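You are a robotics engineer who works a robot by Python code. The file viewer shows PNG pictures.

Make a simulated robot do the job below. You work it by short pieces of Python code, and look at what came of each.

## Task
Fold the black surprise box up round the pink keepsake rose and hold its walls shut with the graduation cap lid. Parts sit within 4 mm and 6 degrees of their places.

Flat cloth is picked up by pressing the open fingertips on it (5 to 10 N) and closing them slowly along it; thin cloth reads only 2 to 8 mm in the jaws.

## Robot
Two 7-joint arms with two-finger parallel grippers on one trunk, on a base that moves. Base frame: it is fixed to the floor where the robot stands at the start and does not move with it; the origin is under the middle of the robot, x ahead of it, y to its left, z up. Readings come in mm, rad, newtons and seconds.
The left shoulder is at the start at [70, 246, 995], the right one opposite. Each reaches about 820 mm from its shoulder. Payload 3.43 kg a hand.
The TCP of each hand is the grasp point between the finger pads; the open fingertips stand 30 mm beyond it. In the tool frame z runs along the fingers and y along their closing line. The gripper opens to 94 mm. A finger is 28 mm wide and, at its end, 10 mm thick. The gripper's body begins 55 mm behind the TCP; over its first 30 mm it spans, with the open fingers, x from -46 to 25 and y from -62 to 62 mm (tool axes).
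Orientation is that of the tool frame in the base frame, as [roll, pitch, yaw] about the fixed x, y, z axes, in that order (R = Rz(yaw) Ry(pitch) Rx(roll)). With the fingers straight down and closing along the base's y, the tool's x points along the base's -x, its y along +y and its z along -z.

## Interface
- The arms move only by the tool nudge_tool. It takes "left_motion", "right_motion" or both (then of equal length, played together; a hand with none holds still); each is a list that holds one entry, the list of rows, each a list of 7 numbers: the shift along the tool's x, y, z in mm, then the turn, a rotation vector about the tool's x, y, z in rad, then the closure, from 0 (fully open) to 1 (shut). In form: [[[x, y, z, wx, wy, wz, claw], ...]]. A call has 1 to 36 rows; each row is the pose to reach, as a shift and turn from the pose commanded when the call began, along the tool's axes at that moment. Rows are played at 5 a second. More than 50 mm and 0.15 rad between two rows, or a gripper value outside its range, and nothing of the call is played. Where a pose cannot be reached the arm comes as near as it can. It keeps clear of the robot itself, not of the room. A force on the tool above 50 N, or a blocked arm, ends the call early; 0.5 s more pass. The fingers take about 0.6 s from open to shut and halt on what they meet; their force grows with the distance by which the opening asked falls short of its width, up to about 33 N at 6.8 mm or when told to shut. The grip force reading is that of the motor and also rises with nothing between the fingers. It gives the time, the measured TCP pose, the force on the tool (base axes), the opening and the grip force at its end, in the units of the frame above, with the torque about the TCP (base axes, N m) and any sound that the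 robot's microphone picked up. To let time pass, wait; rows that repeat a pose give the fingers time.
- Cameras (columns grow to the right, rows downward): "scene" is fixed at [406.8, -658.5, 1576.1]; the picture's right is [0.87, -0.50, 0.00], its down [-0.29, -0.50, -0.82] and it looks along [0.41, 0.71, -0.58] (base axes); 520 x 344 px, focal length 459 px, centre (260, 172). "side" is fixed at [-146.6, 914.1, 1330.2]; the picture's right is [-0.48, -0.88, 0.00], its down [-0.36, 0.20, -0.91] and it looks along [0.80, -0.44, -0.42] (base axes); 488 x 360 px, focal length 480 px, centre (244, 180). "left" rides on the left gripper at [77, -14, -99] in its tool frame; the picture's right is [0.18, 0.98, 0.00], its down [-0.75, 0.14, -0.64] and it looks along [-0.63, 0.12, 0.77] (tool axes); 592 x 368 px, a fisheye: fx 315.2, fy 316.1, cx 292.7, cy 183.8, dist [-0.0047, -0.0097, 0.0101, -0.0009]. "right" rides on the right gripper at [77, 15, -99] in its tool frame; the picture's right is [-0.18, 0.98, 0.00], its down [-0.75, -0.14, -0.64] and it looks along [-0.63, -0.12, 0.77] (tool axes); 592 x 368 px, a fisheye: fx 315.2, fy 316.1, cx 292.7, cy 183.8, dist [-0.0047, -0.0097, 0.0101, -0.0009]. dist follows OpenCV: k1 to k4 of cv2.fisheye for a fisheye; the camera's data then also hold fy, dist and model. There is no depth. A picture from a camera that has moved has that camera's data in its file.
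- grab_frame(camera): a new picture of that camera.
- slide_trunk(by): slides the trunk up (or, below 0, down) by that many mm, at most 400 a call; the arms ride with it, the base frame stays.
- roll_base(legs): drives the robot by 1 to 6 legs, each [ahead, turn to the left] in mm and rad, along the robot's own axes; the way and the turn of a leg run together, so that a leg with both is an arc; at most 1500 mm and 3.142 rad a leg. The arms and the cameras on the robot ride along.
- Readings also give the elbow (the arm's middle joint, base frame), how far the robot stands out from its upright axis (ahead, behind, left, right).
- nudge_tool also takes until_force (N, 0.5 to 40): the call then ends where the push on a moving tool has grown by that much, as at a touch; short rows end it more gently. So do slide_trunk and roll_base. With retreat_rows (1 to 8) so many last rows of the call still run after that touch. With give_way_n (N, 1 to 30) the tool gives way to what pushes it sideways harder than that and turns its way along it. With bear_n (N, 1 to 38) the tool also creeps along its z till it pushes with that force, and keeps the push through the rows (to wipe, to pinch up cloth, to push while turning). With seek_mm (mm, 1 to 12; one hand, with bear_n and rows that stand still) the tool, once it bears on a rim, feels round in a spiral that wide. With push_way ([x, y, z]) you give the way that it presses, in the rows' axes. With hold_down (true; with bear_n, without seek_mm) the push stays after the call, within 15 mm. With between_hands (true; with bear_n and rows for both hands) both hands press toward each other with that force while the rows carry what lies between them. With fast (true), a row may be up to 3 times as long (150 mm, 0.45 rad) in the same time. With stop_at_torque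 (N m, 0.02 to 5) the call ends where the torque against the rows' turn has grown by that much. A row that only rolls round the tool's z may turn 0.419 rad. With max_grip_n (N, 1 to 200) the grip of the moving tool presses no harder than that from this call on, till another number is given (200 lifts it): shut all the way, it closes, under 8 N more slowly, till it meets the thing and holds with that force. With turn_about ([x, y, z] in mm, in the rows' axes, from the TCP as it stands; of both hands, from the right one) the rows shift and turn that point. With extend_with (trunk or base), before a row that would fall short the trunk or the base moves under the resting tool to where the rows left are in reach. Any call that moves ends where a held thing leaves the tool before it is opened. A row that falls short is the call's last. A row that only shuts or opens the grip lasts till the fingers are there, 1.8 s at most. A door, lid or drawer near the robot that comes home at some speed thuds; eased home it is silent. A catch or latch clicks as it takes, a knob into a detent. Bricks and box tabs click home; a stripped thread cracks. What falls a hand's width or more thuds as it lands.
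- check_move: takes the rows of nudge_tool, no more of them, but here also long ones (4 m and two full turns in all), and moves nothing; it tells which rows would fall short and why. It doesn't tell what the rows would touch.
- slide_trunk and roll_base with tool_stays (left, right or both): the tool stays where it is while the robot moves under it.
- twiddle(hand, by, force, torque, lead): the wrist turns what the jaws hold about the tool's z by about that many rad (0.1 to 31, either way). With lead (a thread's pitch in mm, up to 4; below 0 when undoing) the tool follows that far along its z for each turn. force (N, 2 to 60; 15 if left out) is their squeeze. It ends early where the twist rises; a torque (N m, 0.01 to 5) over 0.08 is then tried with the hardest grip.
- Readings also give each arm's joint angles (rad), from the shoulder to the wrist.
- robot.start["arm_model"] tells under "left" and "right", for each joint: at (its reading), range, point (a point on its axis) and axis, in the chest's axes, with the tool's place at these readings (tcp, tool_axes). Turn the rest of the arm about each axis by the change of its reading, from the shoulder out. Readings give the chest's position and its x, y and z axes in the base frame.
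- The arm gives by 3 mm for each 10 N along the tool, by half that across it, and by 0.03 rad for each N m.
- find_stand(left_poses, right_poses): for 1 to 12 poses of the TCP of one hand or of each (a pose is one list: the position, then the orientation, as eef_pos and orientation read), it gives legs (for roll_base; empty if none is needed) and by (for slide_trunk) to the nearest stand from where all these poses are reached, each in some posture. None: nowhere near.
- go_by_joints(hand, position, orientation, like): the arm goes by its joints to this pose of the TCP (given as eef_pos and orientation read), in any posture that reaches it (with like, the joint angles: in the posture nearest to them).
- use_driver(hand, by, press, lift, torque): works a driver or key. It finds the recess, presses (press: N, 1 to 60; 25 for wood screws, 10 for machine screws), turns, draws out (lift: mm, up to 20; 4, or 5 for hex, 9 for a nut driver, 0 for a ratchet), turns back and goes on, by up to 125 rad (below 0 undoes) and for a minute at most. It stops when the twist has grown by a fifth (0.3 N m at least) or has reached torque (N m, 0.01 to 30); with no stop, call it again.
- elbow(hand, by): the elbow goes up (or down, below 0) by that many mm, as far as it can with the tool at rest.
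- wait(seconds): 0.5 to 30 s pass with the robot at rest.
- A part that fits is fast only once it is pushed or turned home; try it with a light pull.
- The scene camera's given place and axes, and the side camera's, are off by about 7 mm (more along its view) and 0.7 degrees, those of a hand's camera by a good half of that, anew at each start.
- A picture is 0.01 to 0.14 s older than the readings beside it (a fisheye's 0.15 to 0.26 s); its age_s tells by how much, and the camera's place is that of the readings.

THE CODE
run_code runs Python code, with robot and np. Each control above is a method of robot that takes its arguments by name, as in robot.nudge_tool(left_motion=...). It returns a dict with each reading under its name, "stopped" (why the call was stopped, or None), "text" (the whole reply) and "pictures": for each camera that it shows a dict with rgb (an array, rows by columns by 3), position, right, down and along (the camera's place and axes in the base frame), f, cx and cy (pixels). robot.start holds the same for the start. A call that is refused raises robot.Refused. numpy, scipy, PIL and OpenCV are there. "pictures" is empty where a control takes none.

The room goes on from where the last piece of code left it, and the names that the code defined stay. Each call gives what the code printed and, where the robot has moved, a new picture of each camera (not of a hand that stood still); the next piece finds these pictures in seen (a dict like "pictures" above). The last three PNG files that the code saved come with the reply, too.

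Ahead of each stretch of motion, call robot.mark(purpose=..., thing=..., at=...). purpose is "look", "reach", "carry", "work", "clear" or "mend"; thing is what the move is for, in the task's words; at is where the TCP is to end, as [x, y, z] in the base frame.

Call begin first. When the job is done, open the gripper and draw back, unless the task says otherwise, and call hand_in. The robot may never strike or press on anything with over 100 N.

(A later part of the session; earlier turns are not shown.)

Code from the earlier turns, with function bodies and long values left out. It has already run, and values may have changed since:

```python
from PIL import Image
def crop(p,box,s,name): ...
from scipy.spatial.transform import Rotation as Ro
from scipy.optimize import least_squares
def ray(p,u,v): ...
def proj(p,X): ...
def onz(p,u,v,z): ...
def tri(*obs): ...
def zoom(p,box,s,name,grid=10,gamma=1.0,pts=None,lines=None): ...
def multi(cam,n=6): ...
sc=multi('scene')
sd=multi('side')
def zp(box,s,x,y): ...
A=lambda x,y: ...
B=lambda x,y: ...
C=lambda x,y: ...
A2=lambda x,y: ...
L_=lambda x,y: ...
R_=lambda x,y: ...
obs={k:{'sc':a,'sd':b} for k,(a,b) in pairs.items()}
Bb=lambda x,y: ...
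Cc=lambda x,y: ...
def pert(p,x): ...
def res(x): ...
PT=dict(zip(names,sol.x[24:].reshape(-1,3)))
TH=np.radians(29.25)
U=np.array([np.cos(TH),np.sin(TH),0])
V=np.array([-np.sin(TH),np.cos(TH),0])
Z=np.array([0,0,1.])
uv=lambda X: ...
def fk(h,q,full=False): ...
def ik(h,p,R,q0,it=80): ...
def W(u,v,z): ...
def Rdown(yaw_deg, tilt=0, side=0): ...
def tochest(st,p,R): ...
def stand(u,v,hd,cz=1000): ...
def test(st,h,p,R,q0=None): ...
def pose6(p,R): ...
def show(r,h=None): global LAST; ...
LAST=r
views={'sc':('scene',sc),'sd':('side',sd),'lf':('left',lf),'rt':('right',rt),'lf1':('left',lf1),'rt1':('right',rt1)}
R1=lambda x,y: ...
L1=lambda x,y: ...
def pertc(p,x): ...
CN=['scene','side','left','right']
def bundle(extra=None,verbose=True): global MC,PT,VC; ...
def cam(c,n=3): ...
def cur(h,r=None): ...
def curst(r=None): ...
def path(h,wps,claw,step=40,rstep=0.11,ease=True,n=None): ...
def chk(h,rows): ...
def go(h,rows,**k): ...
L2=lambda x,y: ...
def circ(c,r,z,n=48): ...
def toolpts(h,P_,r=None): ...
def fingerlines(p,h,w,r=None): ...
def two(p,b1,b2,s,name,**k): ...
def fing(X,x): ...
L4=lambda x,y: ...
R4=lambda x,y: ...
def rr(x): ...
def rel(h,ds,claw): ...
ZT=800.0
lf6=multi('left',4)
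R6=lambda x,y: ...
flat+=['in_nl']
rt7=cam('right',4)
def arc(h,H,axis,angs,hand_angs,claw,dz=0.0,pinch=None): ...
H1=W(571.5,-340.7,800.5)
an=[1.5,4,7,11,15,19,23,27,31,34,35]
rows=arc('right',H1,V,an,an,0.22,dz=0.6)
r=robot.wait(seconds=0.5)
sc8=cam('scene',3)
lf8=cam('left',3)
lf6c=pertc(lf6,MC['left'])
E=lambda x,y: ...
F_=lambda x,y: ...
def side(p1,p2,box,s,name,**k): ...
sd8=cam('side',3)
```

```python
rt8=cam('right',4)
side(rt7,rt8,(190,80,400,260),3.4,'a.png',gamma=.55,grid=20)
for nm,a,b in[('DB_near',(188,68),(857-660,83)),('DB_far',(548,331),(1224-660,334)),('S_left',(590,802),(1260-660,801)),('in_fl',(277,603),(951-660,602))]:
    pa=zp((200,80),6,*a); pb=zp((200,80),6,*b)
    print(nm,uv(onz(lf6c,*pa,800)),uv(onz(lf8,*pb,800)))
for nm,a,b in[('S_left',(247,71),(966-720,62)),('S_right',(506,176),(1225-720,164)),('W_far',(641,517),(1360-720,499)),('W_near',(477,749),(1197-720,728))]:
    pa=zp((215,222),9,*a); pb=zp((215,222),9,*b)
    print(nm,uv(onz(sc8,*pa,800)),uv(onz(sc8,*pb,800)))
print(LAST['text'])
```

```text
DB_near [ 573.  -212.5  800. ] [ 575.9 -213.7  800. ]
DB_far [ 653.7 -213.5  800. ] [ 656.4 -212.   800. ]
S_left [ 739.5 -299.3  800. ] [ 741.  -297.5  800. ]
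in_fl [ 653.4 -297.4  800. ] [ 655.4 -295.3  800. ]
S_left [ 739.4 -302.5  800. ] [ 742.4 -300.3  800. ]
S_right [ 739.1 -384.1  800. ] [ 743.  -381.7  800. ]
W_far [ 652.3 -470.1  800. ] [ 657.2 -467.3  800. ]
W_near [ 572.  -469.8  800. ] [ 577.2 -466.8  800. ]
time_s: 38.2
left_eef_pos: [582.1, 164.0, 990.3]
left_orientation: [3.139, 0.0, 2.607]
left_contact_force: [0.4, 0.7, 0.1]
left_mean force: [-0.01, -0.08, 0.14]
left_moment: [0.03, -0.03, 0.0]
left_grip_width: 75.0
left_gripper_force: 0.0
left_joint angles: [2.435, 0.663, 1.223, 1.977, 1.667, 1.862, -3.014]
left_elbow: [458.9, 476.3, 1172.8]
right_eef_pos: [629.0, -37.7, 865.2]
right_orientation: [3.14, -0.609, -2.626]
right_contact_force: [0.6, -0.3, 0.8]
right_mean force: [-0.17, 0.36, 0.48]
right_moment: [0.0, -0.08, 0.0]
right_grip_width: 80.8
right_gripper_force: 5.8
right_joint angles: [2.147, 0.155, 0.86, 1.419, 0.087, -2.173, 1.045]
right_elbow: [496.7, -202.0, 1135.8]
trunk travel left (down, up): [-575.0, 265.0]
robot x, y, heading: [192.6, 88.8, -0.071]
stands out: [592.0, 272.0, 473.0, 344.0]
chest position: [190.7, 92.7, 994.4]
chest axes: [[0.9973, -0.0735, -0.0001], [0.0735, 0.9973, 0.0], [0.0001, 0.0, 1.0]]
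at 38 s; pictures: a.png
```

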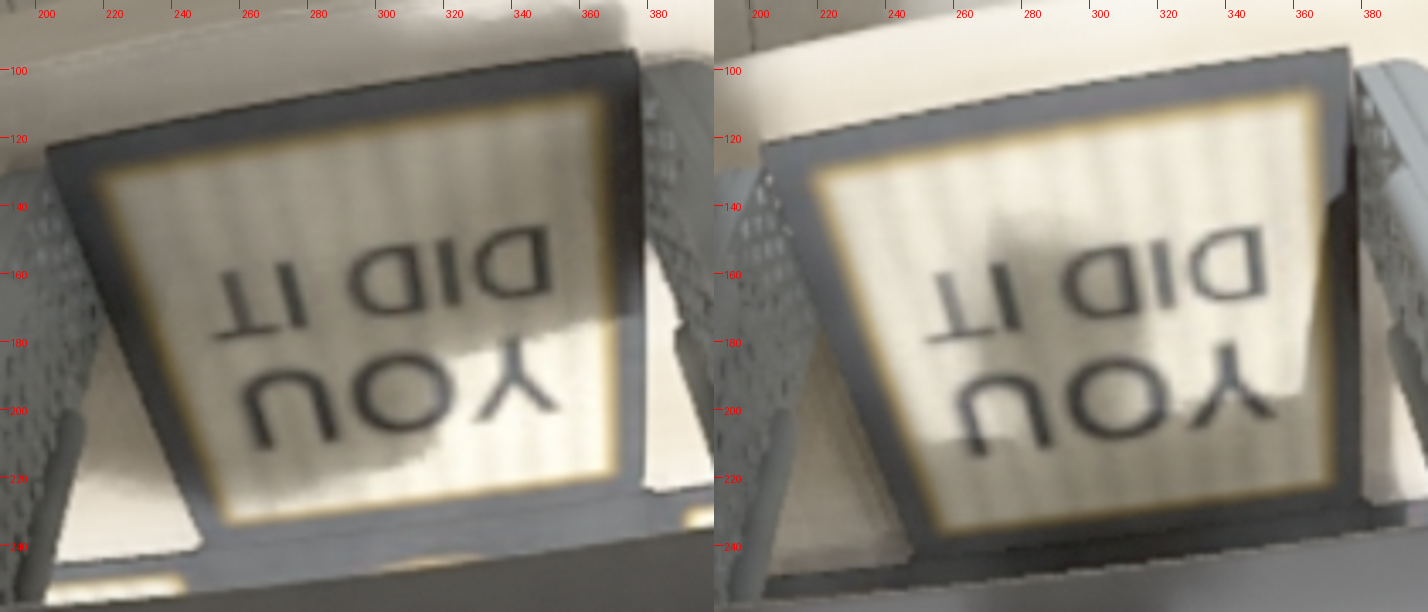

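```python
def mf(h,t=1.0):
    r=robot.wait(seconds=t); global LAST; LAST=r
    F=np.array(r[h+'_mean force']); print('meanF uvz',np.array([F@U,F@V,F[2]]).round(2),'M',r[h+'_moment'],'pos',uv(np.array(r[h+'_eef_pos'])),'w',r[h+'_grip_width']); return F
def still(rows,n=4): return rows+[rows[-1]]*n
def mshow(r,h):
    if h+'_mean force' in r:
        F=np.array(r[h+'_mean force']); print('meanF uvz',np.array([F@U,F@V,F[2]]).round(2))
an=[-2,-4,-6]
robot.mark(purpose='work',thing='near wall of the surprise box',at=[float(x) for x in W(524,-340,861)])
r=go('right',still(arc('right',H1,V,an,an,0.22),6)); mshow(r,'right')
rt9=cam('right',3); lf9=cam('left',3); sc9=cam('scene',3)
side(rt8,rt9,(190,80,400,260),3.4,'a.png',gamma=.55,grid=20)
side(lf8,lf9,(200,80,310,245),6,'b.png',gamma=.7)
side(sc8,sc9,(215,222,295,312),9,'c.png',gamma=.7)
```

```text
t 40.0 stopped None
right uvz [ 525.  -339.4  860.4] F [-0.3, 0.0, 0.5] M [-0.02, 0.01, 0.02] w 80.8 gf 6.1 q [2.169, 0.243, 0.899, 1.539, -0.066, -2.019, 1.009]
meanF uvz [0.07 0.13 0.02]
at 40 s; pictures: scene, right, side, a.png, b.png, c.png
```

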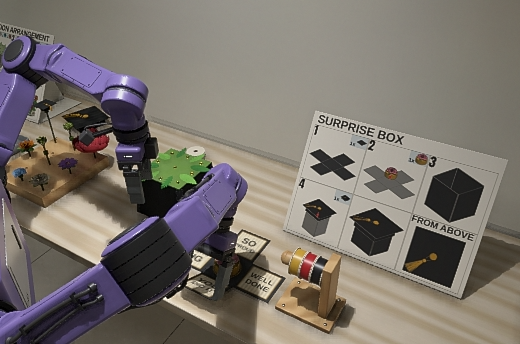

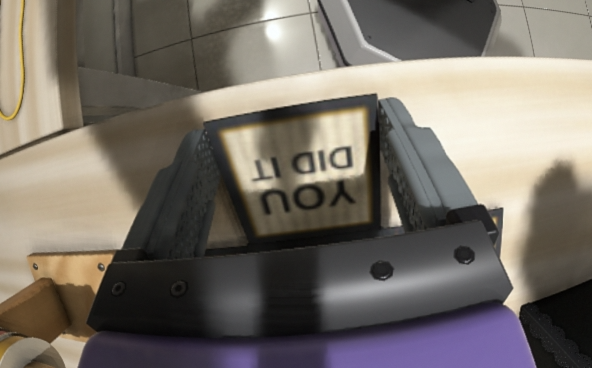

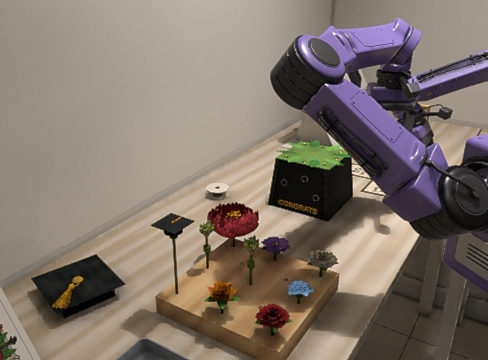

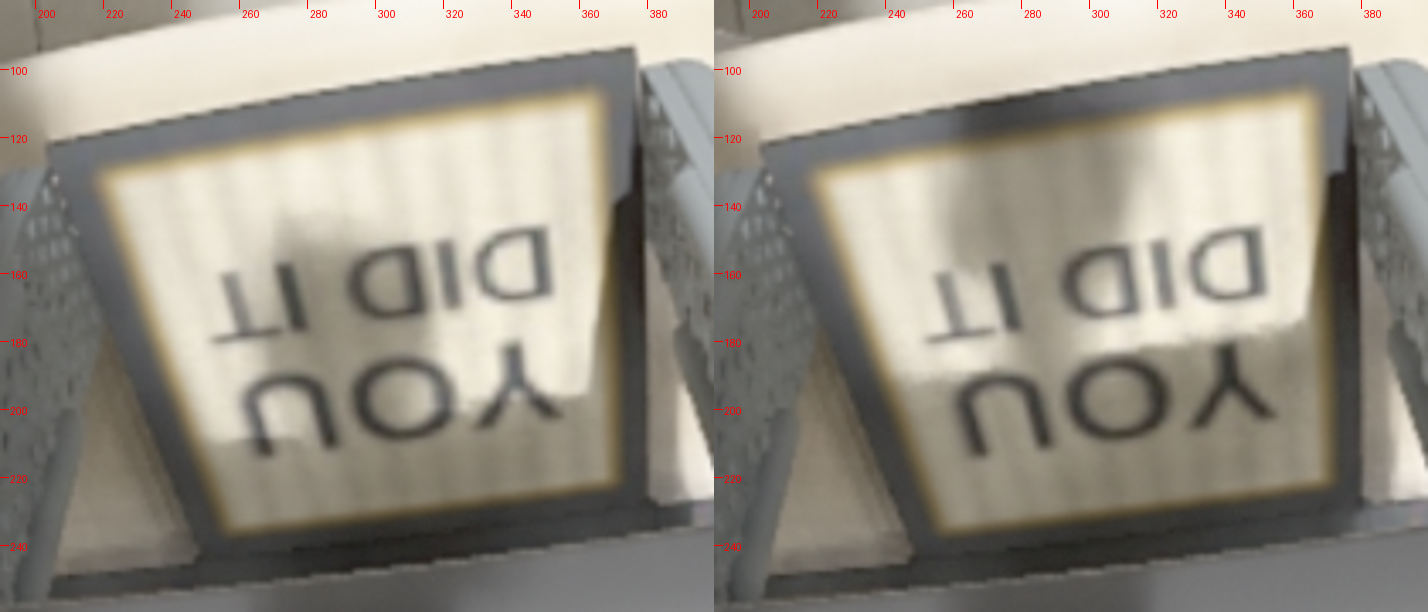

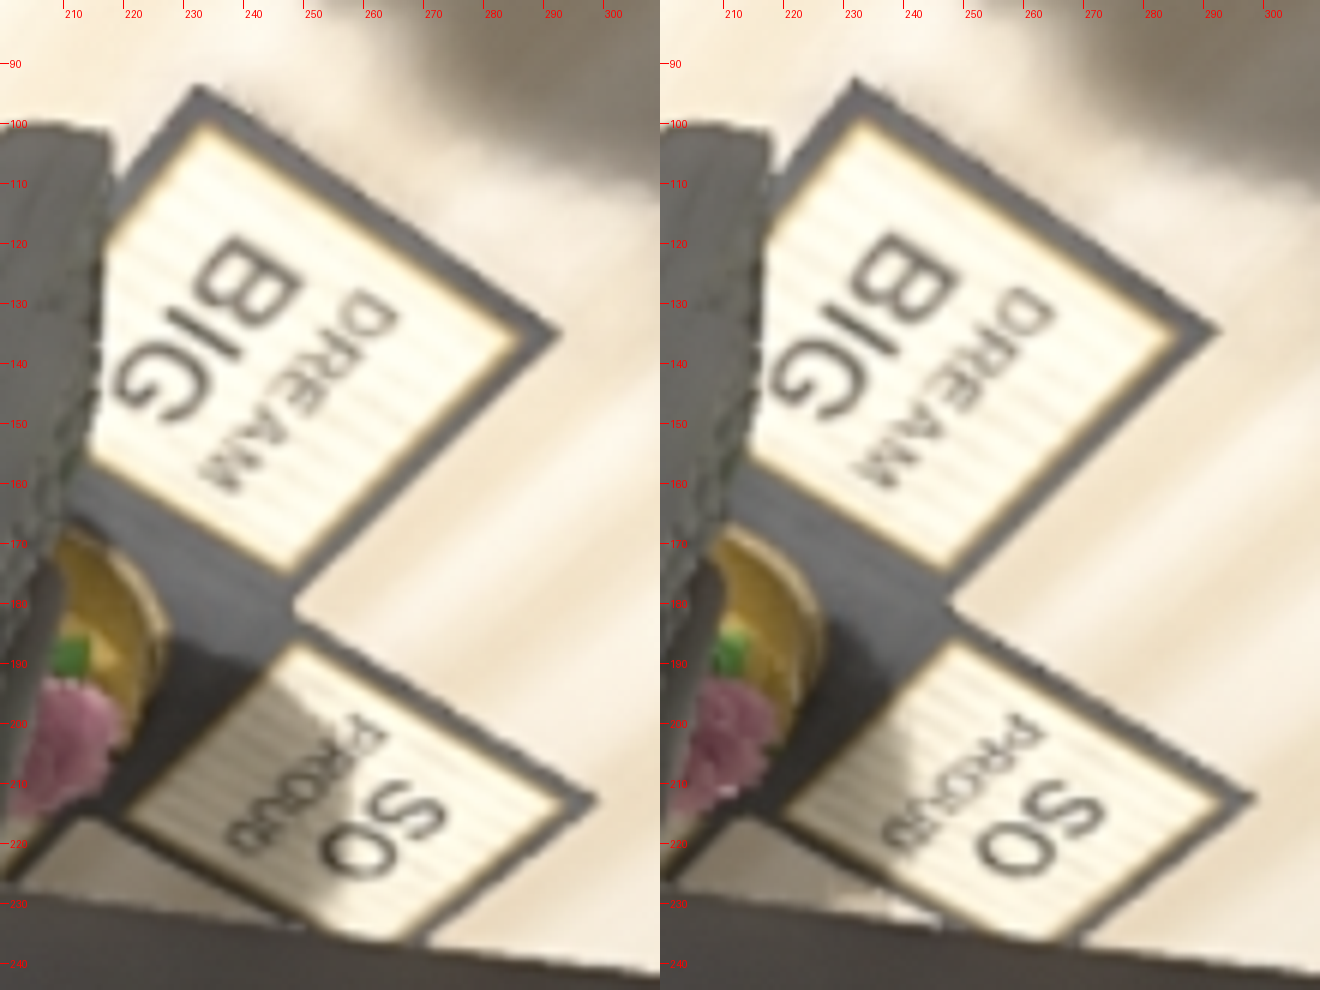

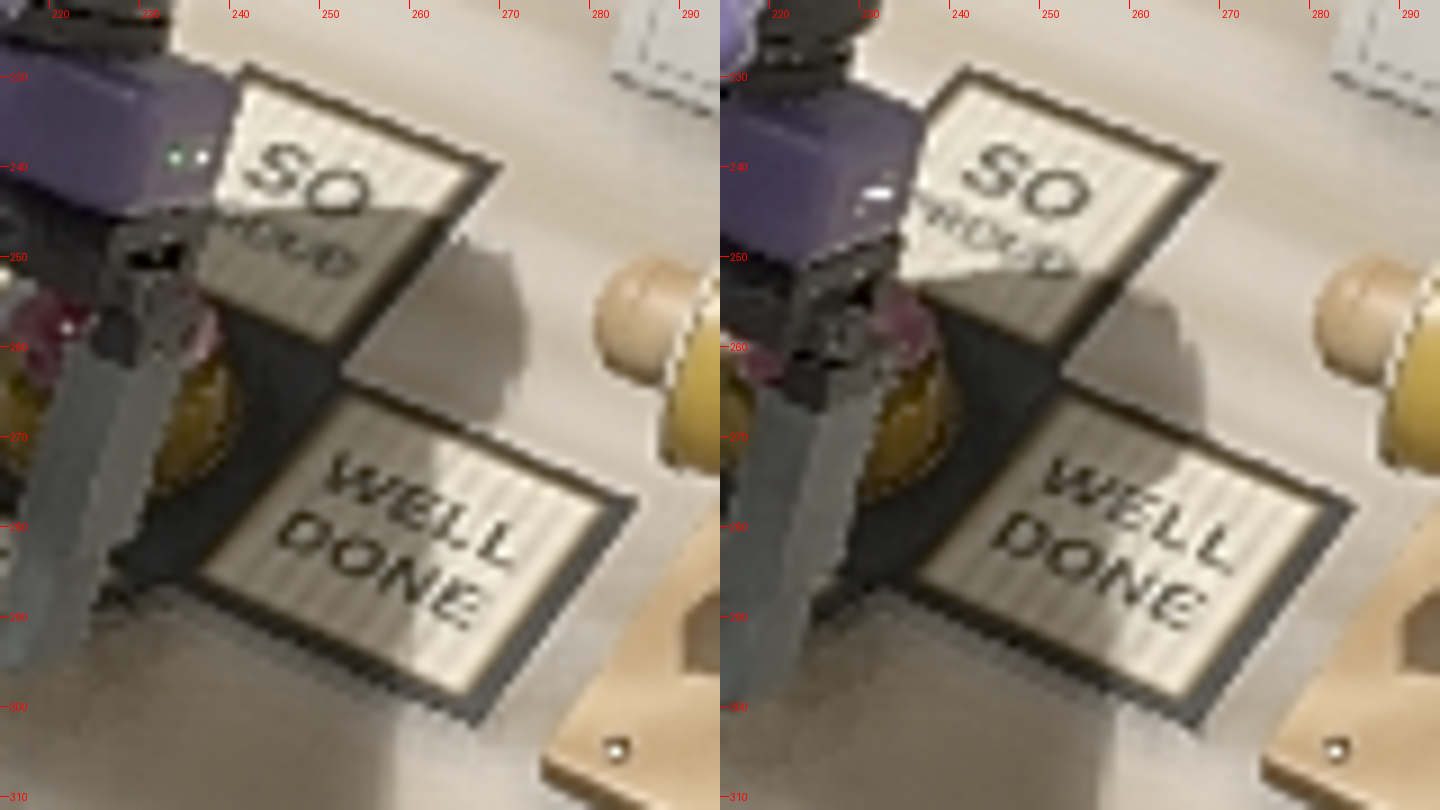

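```python
robot.mark(purpose='clear',thing='near wall of the surprise box',at=[float(x) for x in cur('right')[0]])
r=go('right',[[0,0,0,0,0,0,0.12],[0,0,0,0,0,0,0.0],[0,0,0,0,0,0,0.0]])
rt10=cam('right',3); lf10=cam('left',3); sc10=cam('scene',3)
side(rt9,rt10,(190,70,400,260),3.4,'a.png',gamma=.55,grid=20)
side(lf9,lf10,(80,80,310,245),3,'b.png',gamma=.7,grid=20)
zoom(sc10,(160,210,300,330),7,'c.png')
```

```text
t 41.0 stopped None
right uvz [ 525.1 -339.4  860.3] F [0.5, 0.4, 0.6] M [-0.04, -0.02, 0.01] w 93.5 gf 0.1 q [2.169, 0.243, 0.899, 1.538, -0.066, -2.019, 1.009]
at 41 s; pictures: scene, right, side, a.png, b.png, c.png
```

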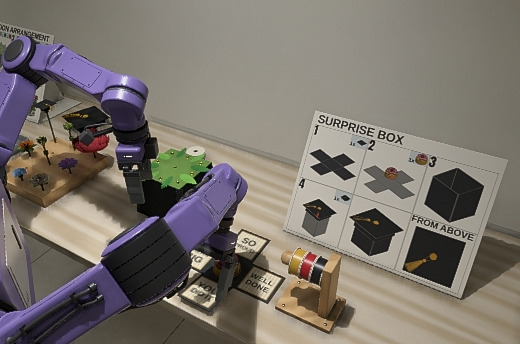

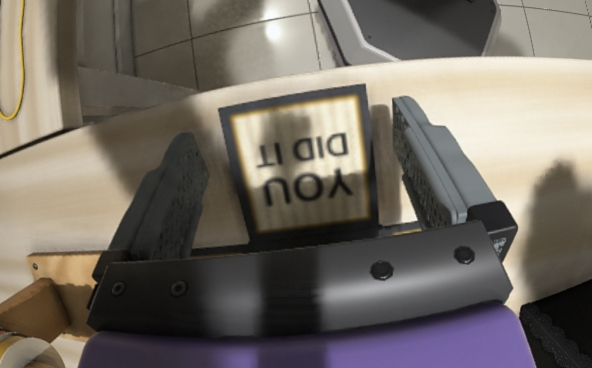

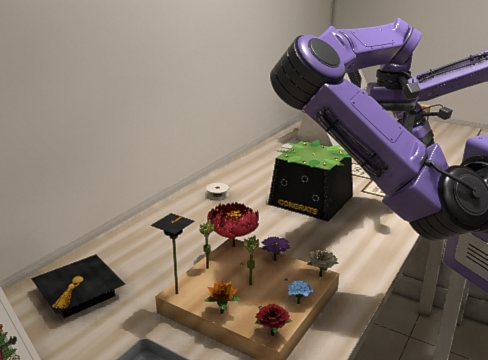

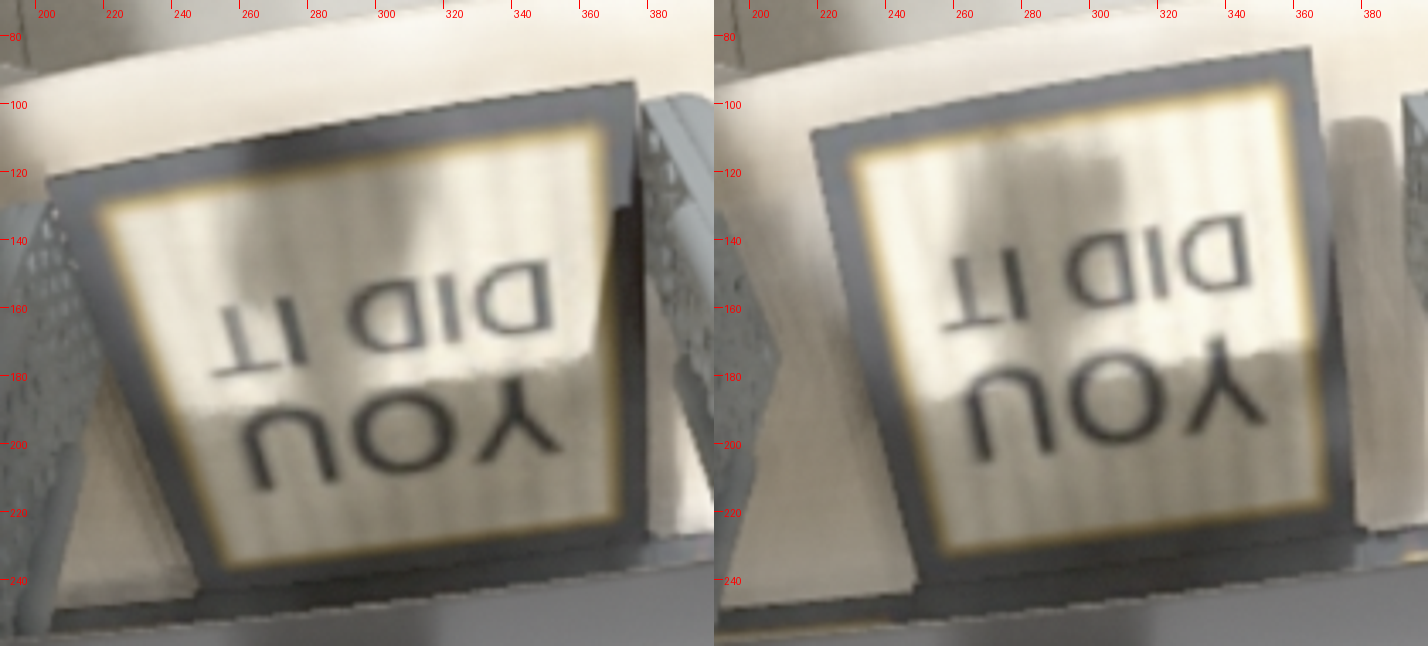

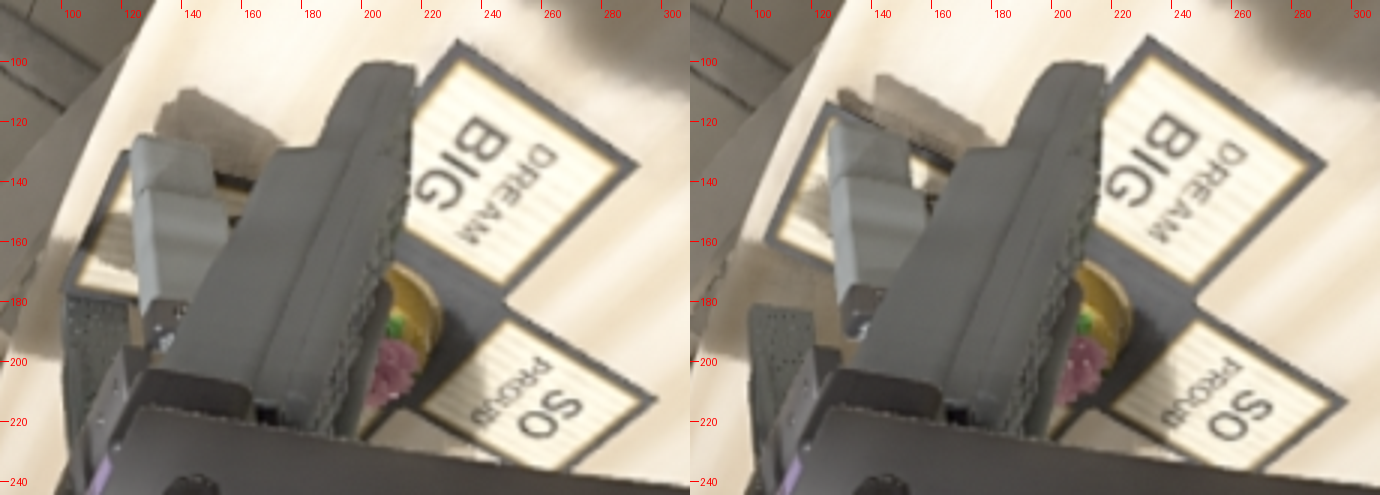

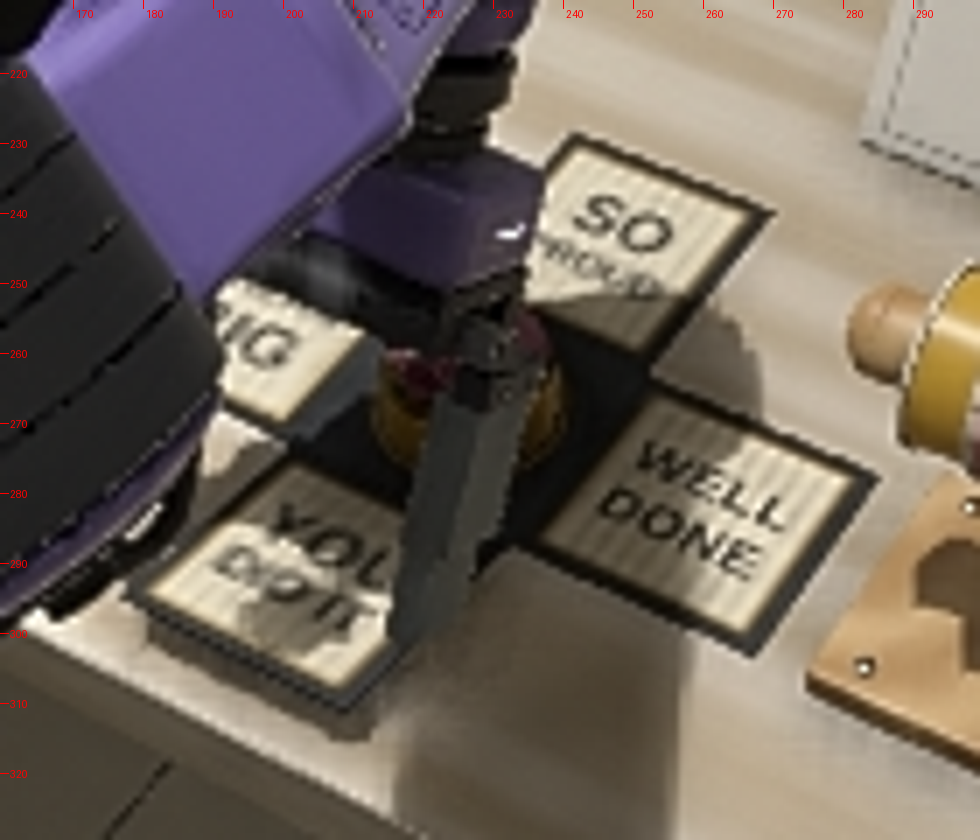

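```python
rt7raw=dict(rt7); 
# undo the mount correction of rt7
def unpert(p,x):
    Rn=np.c_[p['right'],p['down'],p['along']]; Rc=Rn@Ro.from_rotvec(x[3:]).as_matrix().T
    q=dict(p); q['position']=p['position']-Rc@x[:3]; q['right'],q['down'],q['along']=Rc.T; return q
raw={n:unpert(globals()[n],MC[c]) for n,c in[('rt7','right'),('rt10','right'),('lf10','left'),('sc10','scene'),('rt8','right'),('lf8','left')]}
views['rt7']=('right',raw['rt7']); G=lambda x,y:zp((190,80),3.4,x,y)
obs['Y_right']['rt7']=G(44,149); obs['Y_left']['rt7']=G(637,48); obs['in_nr']['rt7']=G(203,545); obs['in_nl']['rt7']=G(644,492)
views['lf6']=('left',lf6)
for k,a in[('DB_near',(188,68)),('DB_far',(548,331)),('S_left',(590,802)),('in_fl',(277,603))]: obs[k]['lf6']=zp((200,80),6,*a)
bundle(fing,verbose=False); print('free z',np.mean([PT[k][2] for k in flat]).round(2))
def fing2(X,x): return fing(X,x)+[(np.mean([X[k][2] for k in flat])-800.6)/0.15]
bundle(fing2)
print(np.round(fing(None,np.concatenate([MC[c] for c in CN])),1))
```

```text
free z 797.5
scene [-7.8426e+00  5.7730e-01  8.3904e+00 -2.0000e-04  5.9000e-03  6.1000e-03]
side [-2.9730e-01 -7.4400e-02 -1.5063e+00 -6.0000e-04 -7.1000e-03 -3.0000e-03]
left [ 5.2510e-01  2.6450e-01 -6.1454e+00 -8.0000e-03  6.4000e-03  1.0000e-03]
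right [-1.8950e-01 -6.8300e-02  3.5695e+00 -2.7000e-03  3.3000e-03  1.5000e-03]
max res 3.38 rms 0.74
DB_far [ 653.7 -213.8  800.3]
DB_near [ 572.9 -213.2  800.4]
Y_left [ 486.4 -299.3  800.5]
Y_right [ 486.8 -380.2  800.5]
W_near [ 572.3 -466.8  800.5]
W_far [ 654.1 -466.3  800.6]
S_right [ 740.  -380.9  800.6]
ctr [ 613.3 -340.3  800.6]
lid_t [891.  521.7 824.5]
lid_b [1005.4  484.8  824.9]
lid_c [967.6 370.  824.6]
lid_d [854.2 407.  824.5]
btn [930.2 445.2 828.4]
rose [994.4 238.6 831.2]
pot_nl [663.2 -25.5 801.2]
pot_nr [ 663.  -180.5  799.8]
pot_top [ 742.  -103.6  919.5]
spool [950.1  -1.3 819.6]
sk_d [873.  417.1 797.7]
sk_c [961.2 393.5 793.9]
S_left [ 739.7 -300.3  800.4]
in_nr [ 571.7 -380.3  800.5]
in_fl [ 654.  -298.8  800.6]
in_nl [ 572.5 -299.   800.3]
[ 0.7  0.6 -1.3 -0.6  0.8 -2.5 -0.2 -0.   0.8 -0.8 -0.4  0.3  1.7 -1.5
  0.4 -0.8]
at 41 s; pictures: none, as the robot has not moved
```

```python
ZV=799.0
def fing2(X,x): return fing(X,x)+[(np.mean([X[k][2] for k in flat])-ZV)/0.15]
bundle(fing2,verbose=False)
for k in flat: print(k,uv(PT[k]))
HB,WW,WL=41.7,81.4,85.4
DIRS={'near':180,'far':0,'left':90,'right':-90}
def boxaxes(B,w):
    a=TH+np.radians(B['yaw']+DIRS[w]); o=np.array([np.cos(a),np.sin(a),0]); t=np.cross(Z,o)
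    H=W(B['u'],B['v'],ZV)+o*HB
    return H,o,t      # fold axis = -t ... rotation about np.cross(o,Z) lifts the wall
def wallpts(B,w):
    H,o,t=boxaxes(B,w); th=np.radians(B[w]); d=o*np.cos(th)+Z*np.sin(th)
    return np.array([H-t*WW/2,H-t*WW/2+d*WL,H+t*WW/2+d*WL,H+t*WW/2])
def boxlines(p,B):
    L=[]
    for w in DIRS:
        c=wallpts(B,w)
        for i in range(4): L.append(proj(p,np.linspace(c[i],c[(i+1)%4],8)))
    return L
def fitbox(B,picks,free):
    def f(x):
        b=dict(B); b.update(zip(free,x))
        return np.concatenate([proj(p,wallpts(b,w)[i])[0]-np.array(px) for p,w,i,px in picks])
    s=least_squares(f,[B[k] for k in free],loss='soft_l1'); b=dict(B); b.update(zip(free,[round(float(x),2) for x in s.x])); print(b,'res',s.fun.round(1)); return b
rt10=pertc(raw['rt10'],MC['right']); lf10=pertc(raw['lf10'],MC['left']); sc10=pertc(raw['sc10'],MC['scene'])
BX=dict(u=614,v=-340,yaw=0,near=10,far=0,left=0,right=0)
G2=lambda x,y:zp((190,70),3.4,x-714,y); G3=lambda x,y:zp((80,80),3,x-690,y)
# corner 1 is at -t, corner 2 at +t ; near: t=-V
picks=[(rt10,'near',1,G2(1312,46)),(rt10,'near',2,G2(808,130)),(rt10,'near',0,G2(1354,520)),(rt10,'near',3,G2(917,582)),
(lf10,'left',2,G3(1149,34)),(lf10,'left',1,G3(1328,164)),(lf10,'far',2,G3(1350,401)),(lf10,'near',2,G3(763,240)),(lf10,'near',1,G3(828,100))]
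BX=fitbox(BX,picks,['u','v','yaw','near'])
zoom(sc10,(160,210,300,330),7,'a.png',lines=boxlines(sc10,BX))
```

```text
DB_far [ 654.4 -214.   798.8]
DB_near [ 573.3 -213.4  798.9]
Y_left [ 486.8 -299.5  799.1]
Y_right [ 487.1 -380.8  798.9]
W_near [ 572.9 -467.5  798.9]
W_far [ 654.8 -467.   799. ]
S_right [ 740.8 -381.4  799. ]
ctr [ 614.  -340.7  799.1]
S_left [ 740.6 -300.6  798.9]
in_nr [ 572.2 -380.9  799. ]
in_fl [ 654.6 -299.2  799.1]
in_nl [ 573.1 -299.3  798.8]
{'u': 615.27, 'v': -339.1, 'yaw': -0.12, 'near': 8.91, 'far': 0, 'left': 0, 'right': 0} res [-0.2 -0.9 -0.9 -0.8  1.4  4.2 -0.4  2.4  0.2  0.1  1.1  0.3  0.2 -0.1
 -0.7 -0.2 -0.7 -0.8]
at 41 s; pictures: a.png
```

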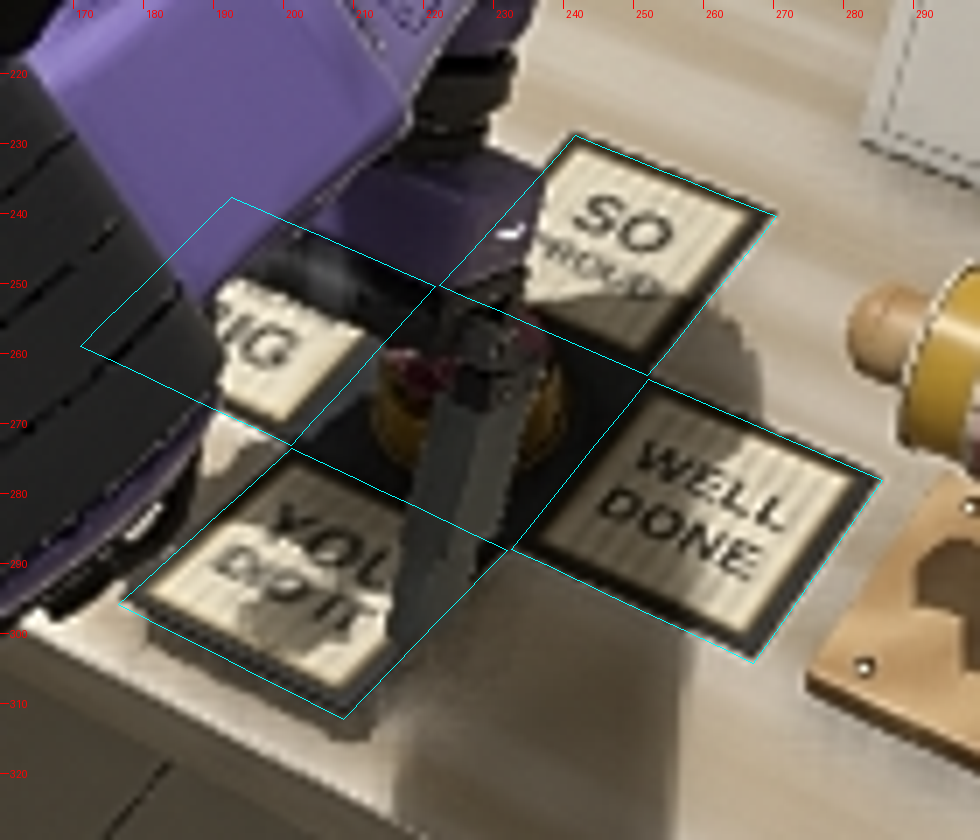

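```python
def edgepose(B,w,r,hand,flip=False,dz=0.0,zt=None):
    # hand: lean of the wrist toward the box (deg); camera on the outer side unless flip
    H,o,t=boxaxes(B,w); H=H+Z*(ZT+0.5-ZV); th=np.radians(B[w]); tip=H+r*(o*np.cos(th)+Z*np.sin(th))+Z*dz
    if zt is not None: tip[2]=ZT+zt
    yaw=B['yaw']+DIRS[w]+(0 if flip else 180)
    R=Rdown(yaw,hand if flip else -hand)
    return tip-R[:,2]*30,R
p1,R1_=edgepose(BX,'near',60,-42,zt=11.5)
pm,Rm=edgepose(BX,'near',66,-10,zt=24)
rows=path('right',[(pm,Rm),(p1+Z*5,R1_@Ro.from_euler('y',0.08).as_matrix()),(p1,R1_)],0.0,step=20); chk('right',rows)
q=LAST['right_joint angles']
for hnd,th in[(-42,9),(-20,31),(0,51),(20,71),(35,86),(45,96)]:
    b=dict(BX,near=th); q,e=test(curst(),'right',*edgepose(b,'near',60,hnd),q); print(hnd,q.round(2),round(e,3))
```

```text
16 rows; every row is in reach
-42 [ 1.28  0.57  2.    1.54 -1.28 -1.68  0.75] 0.712
-20 [ 1.37  0.89  1.91  2.25 -1.2  -1.86  1.33] 0.0
0 [ 1.59  0.65  1.75  1.89 -0.73 -2.18  1.43] 0.0
20 [ 1.77  0.37  1.51  1.46 -0.26 -2.46  1.48] 0.0
35 [ 1.88  0.1   1.2   1.06  0.22 -2.72  1.5 ] 0.0
45 [ 2.02 -0.37  0.27  0.72  1.09 -2.83  1.15] 0.005
at 41 s; pictures: scene, side
```

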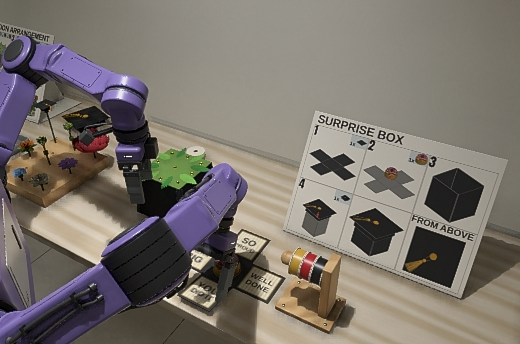

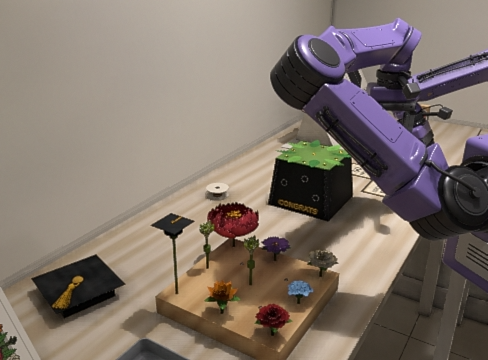

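```python
robot.mark(purpose='reach',thing='near wall of the surprise box',at=[float(x) for x in p1])
r=go('right',rows); print(uv(np.array(r['right_elbow'])),r['chest position'], Ro.from_matrix(R1_.T@cur('right')[1]).as_rotvec().round(3), uv(p1))
rt11=cam('right',3); lf11=cam('left',3)
zoom(rt11,(130,40,470,260),3.8,'a.png',grid=20,gamma=.7,lines=boxlines(rt11,BX))
zoom(lf11,(60,80,310,245),5,'b.png',grid=20,gamma=.7)
```

```text
t 44.6 stopped None
right uvz [ 493.7 -339.1  835.3] F [0.3, -0.5, 0.1] M [-0.01, -0.02, 0.04] w 93.5 gf 0.0 q [2.204, 1.059, 0.901, 2.508, -1.827, -0.983, 1.328]
[ 117.6 -535.6 1077.8] [189.7, 92.8, 996.7] [0.004 0.052 0.001] [ 494.2 -338.8  833.8]
at 45 s; pictures: scene, right, side, a.png, b.png
```

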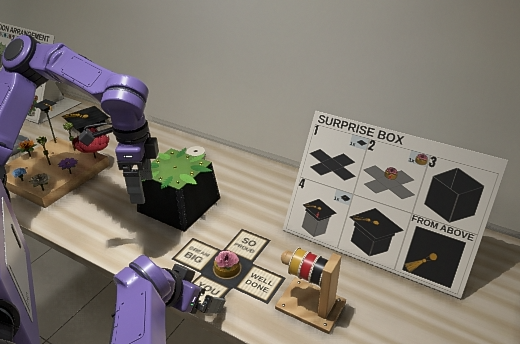

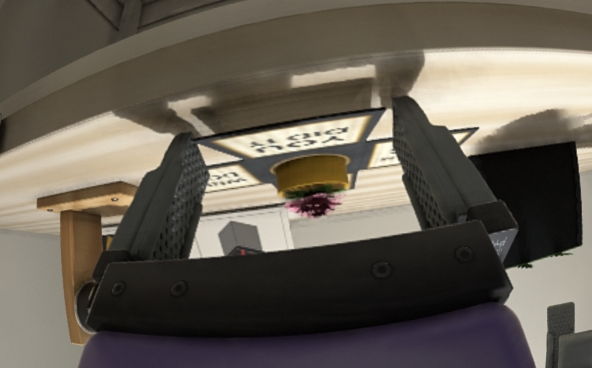

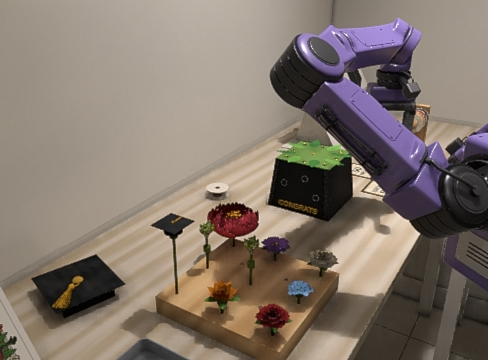

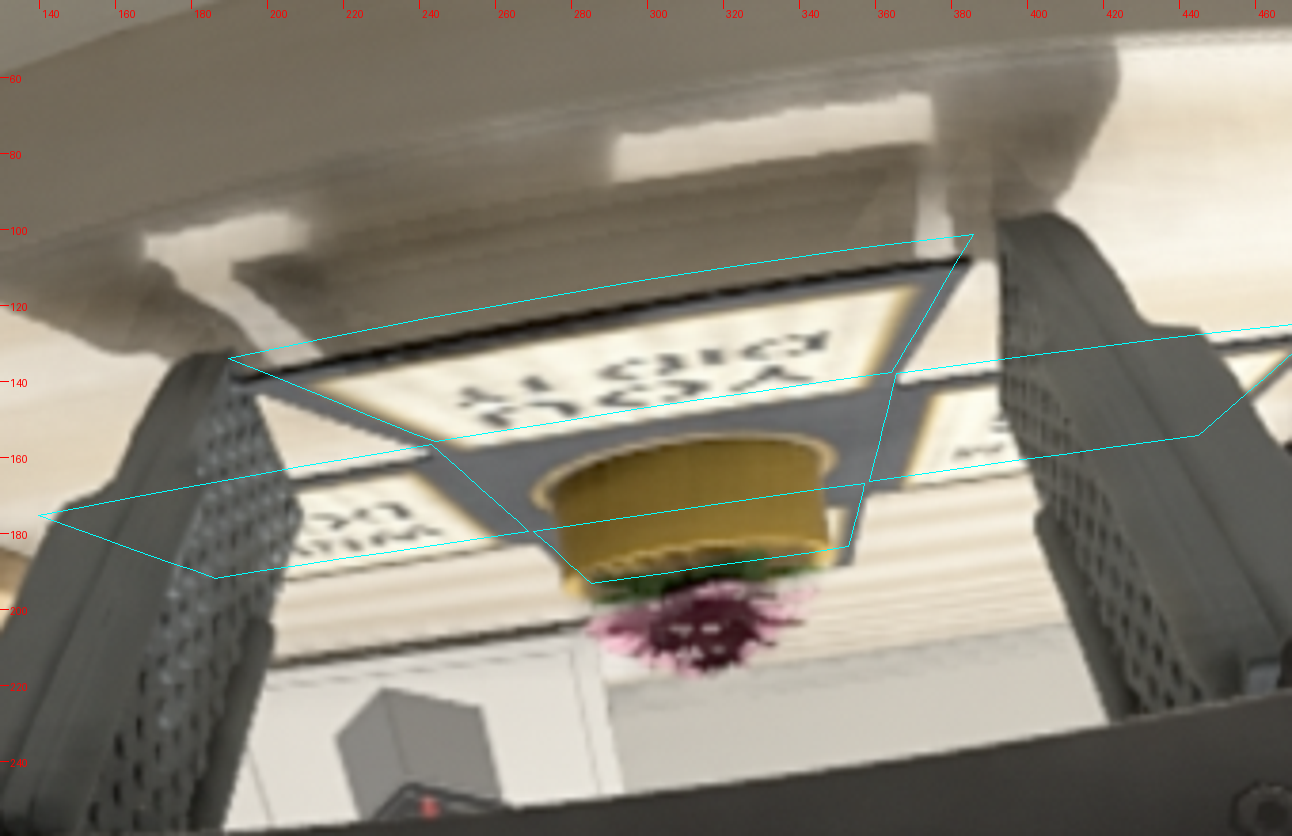

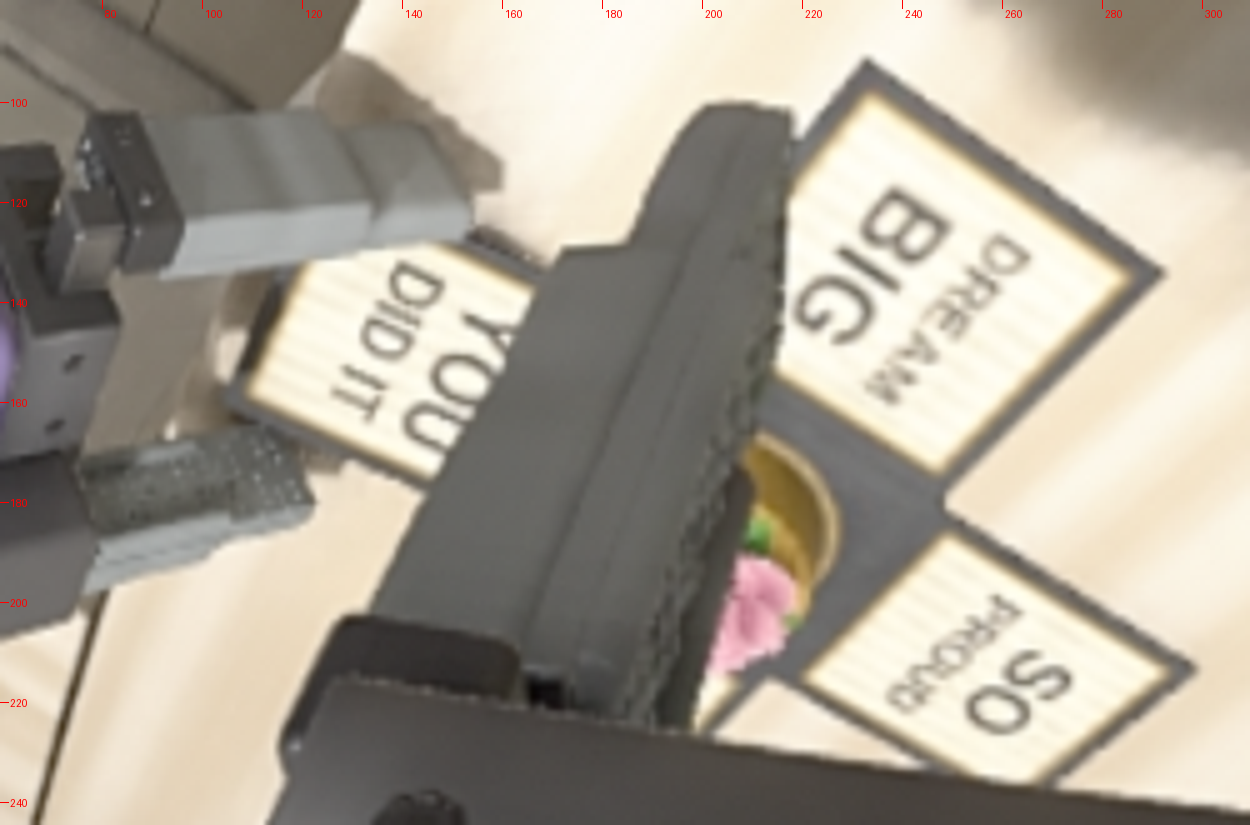

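```python
r=go('right',[[0,0,0,0,0.06,0,0.05],[0,0,0,0,0.06,0,0.25],[0,0,0,0,0.06,0,0.25]],max_grip_n=14)
print(Ro.from_matrix(Rdown(0).T@cur('right')[1]).as_rotvec().round(3))
rt12=cam('right',3)
H1=boxaxes(BX,'near')[0]+Z*(ZT+0.5-ZV)
an=[2,5,9,14,19,24,29,34,39,44,49,54,58,60]
rows=still(arc('right',H1,V,an,an,0.25),5); chk('right',rows)
robot.mark(purpose='work',thing='near wall of the surprise box',at=[float(x) for x in W(563,-339,885)])
r=go('right',rows); mshow(r,'right')
rt13=cam('right',3); lf13=cam('left',3); sc13=cam('scene',3)
side(rt12,rt13,(170,70,400,230),3.1,'a.png',gamma=.55,grid=20)
zoom(lf13,(80,80,310,245),5,'b.png',grid=20,gamma=.7,lines=boxlines(lf13,dict(BX,near=70)))
zoom(sc13,(160,210,300,330),7,'c.png',lines=boxlines(sc13,dict(BX,near=70)))
```

```text
t 45.9 stopped None
right uvz [ 493.7 -339.3  835.1] F [0.6, 0.5, 0.1] M [-0.02, 0.02, -0.01] w 80.6 gf 13.0 q [2.227, 1.025, 0.902, 2.48, -1.721, -1.0, 1.29]
[ 0.001 -0.626  0.003]
19 rows; every row is in reach
t 49.8 stopped None
right uvz [ 562.2 -339.6  888.8] F [-0.5, -0.9, 0.1] M [0.06, -0.02, 0.03] w 80.6 gf 12.2 q [2.176, 0.18, 0.93, 1.391, -0.051, -2.047, 0.981]
meanF uvz [0.02 0.08 0.33]
at 50 s; pictures: scene, right, side, a.png, b.png, c.png
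```

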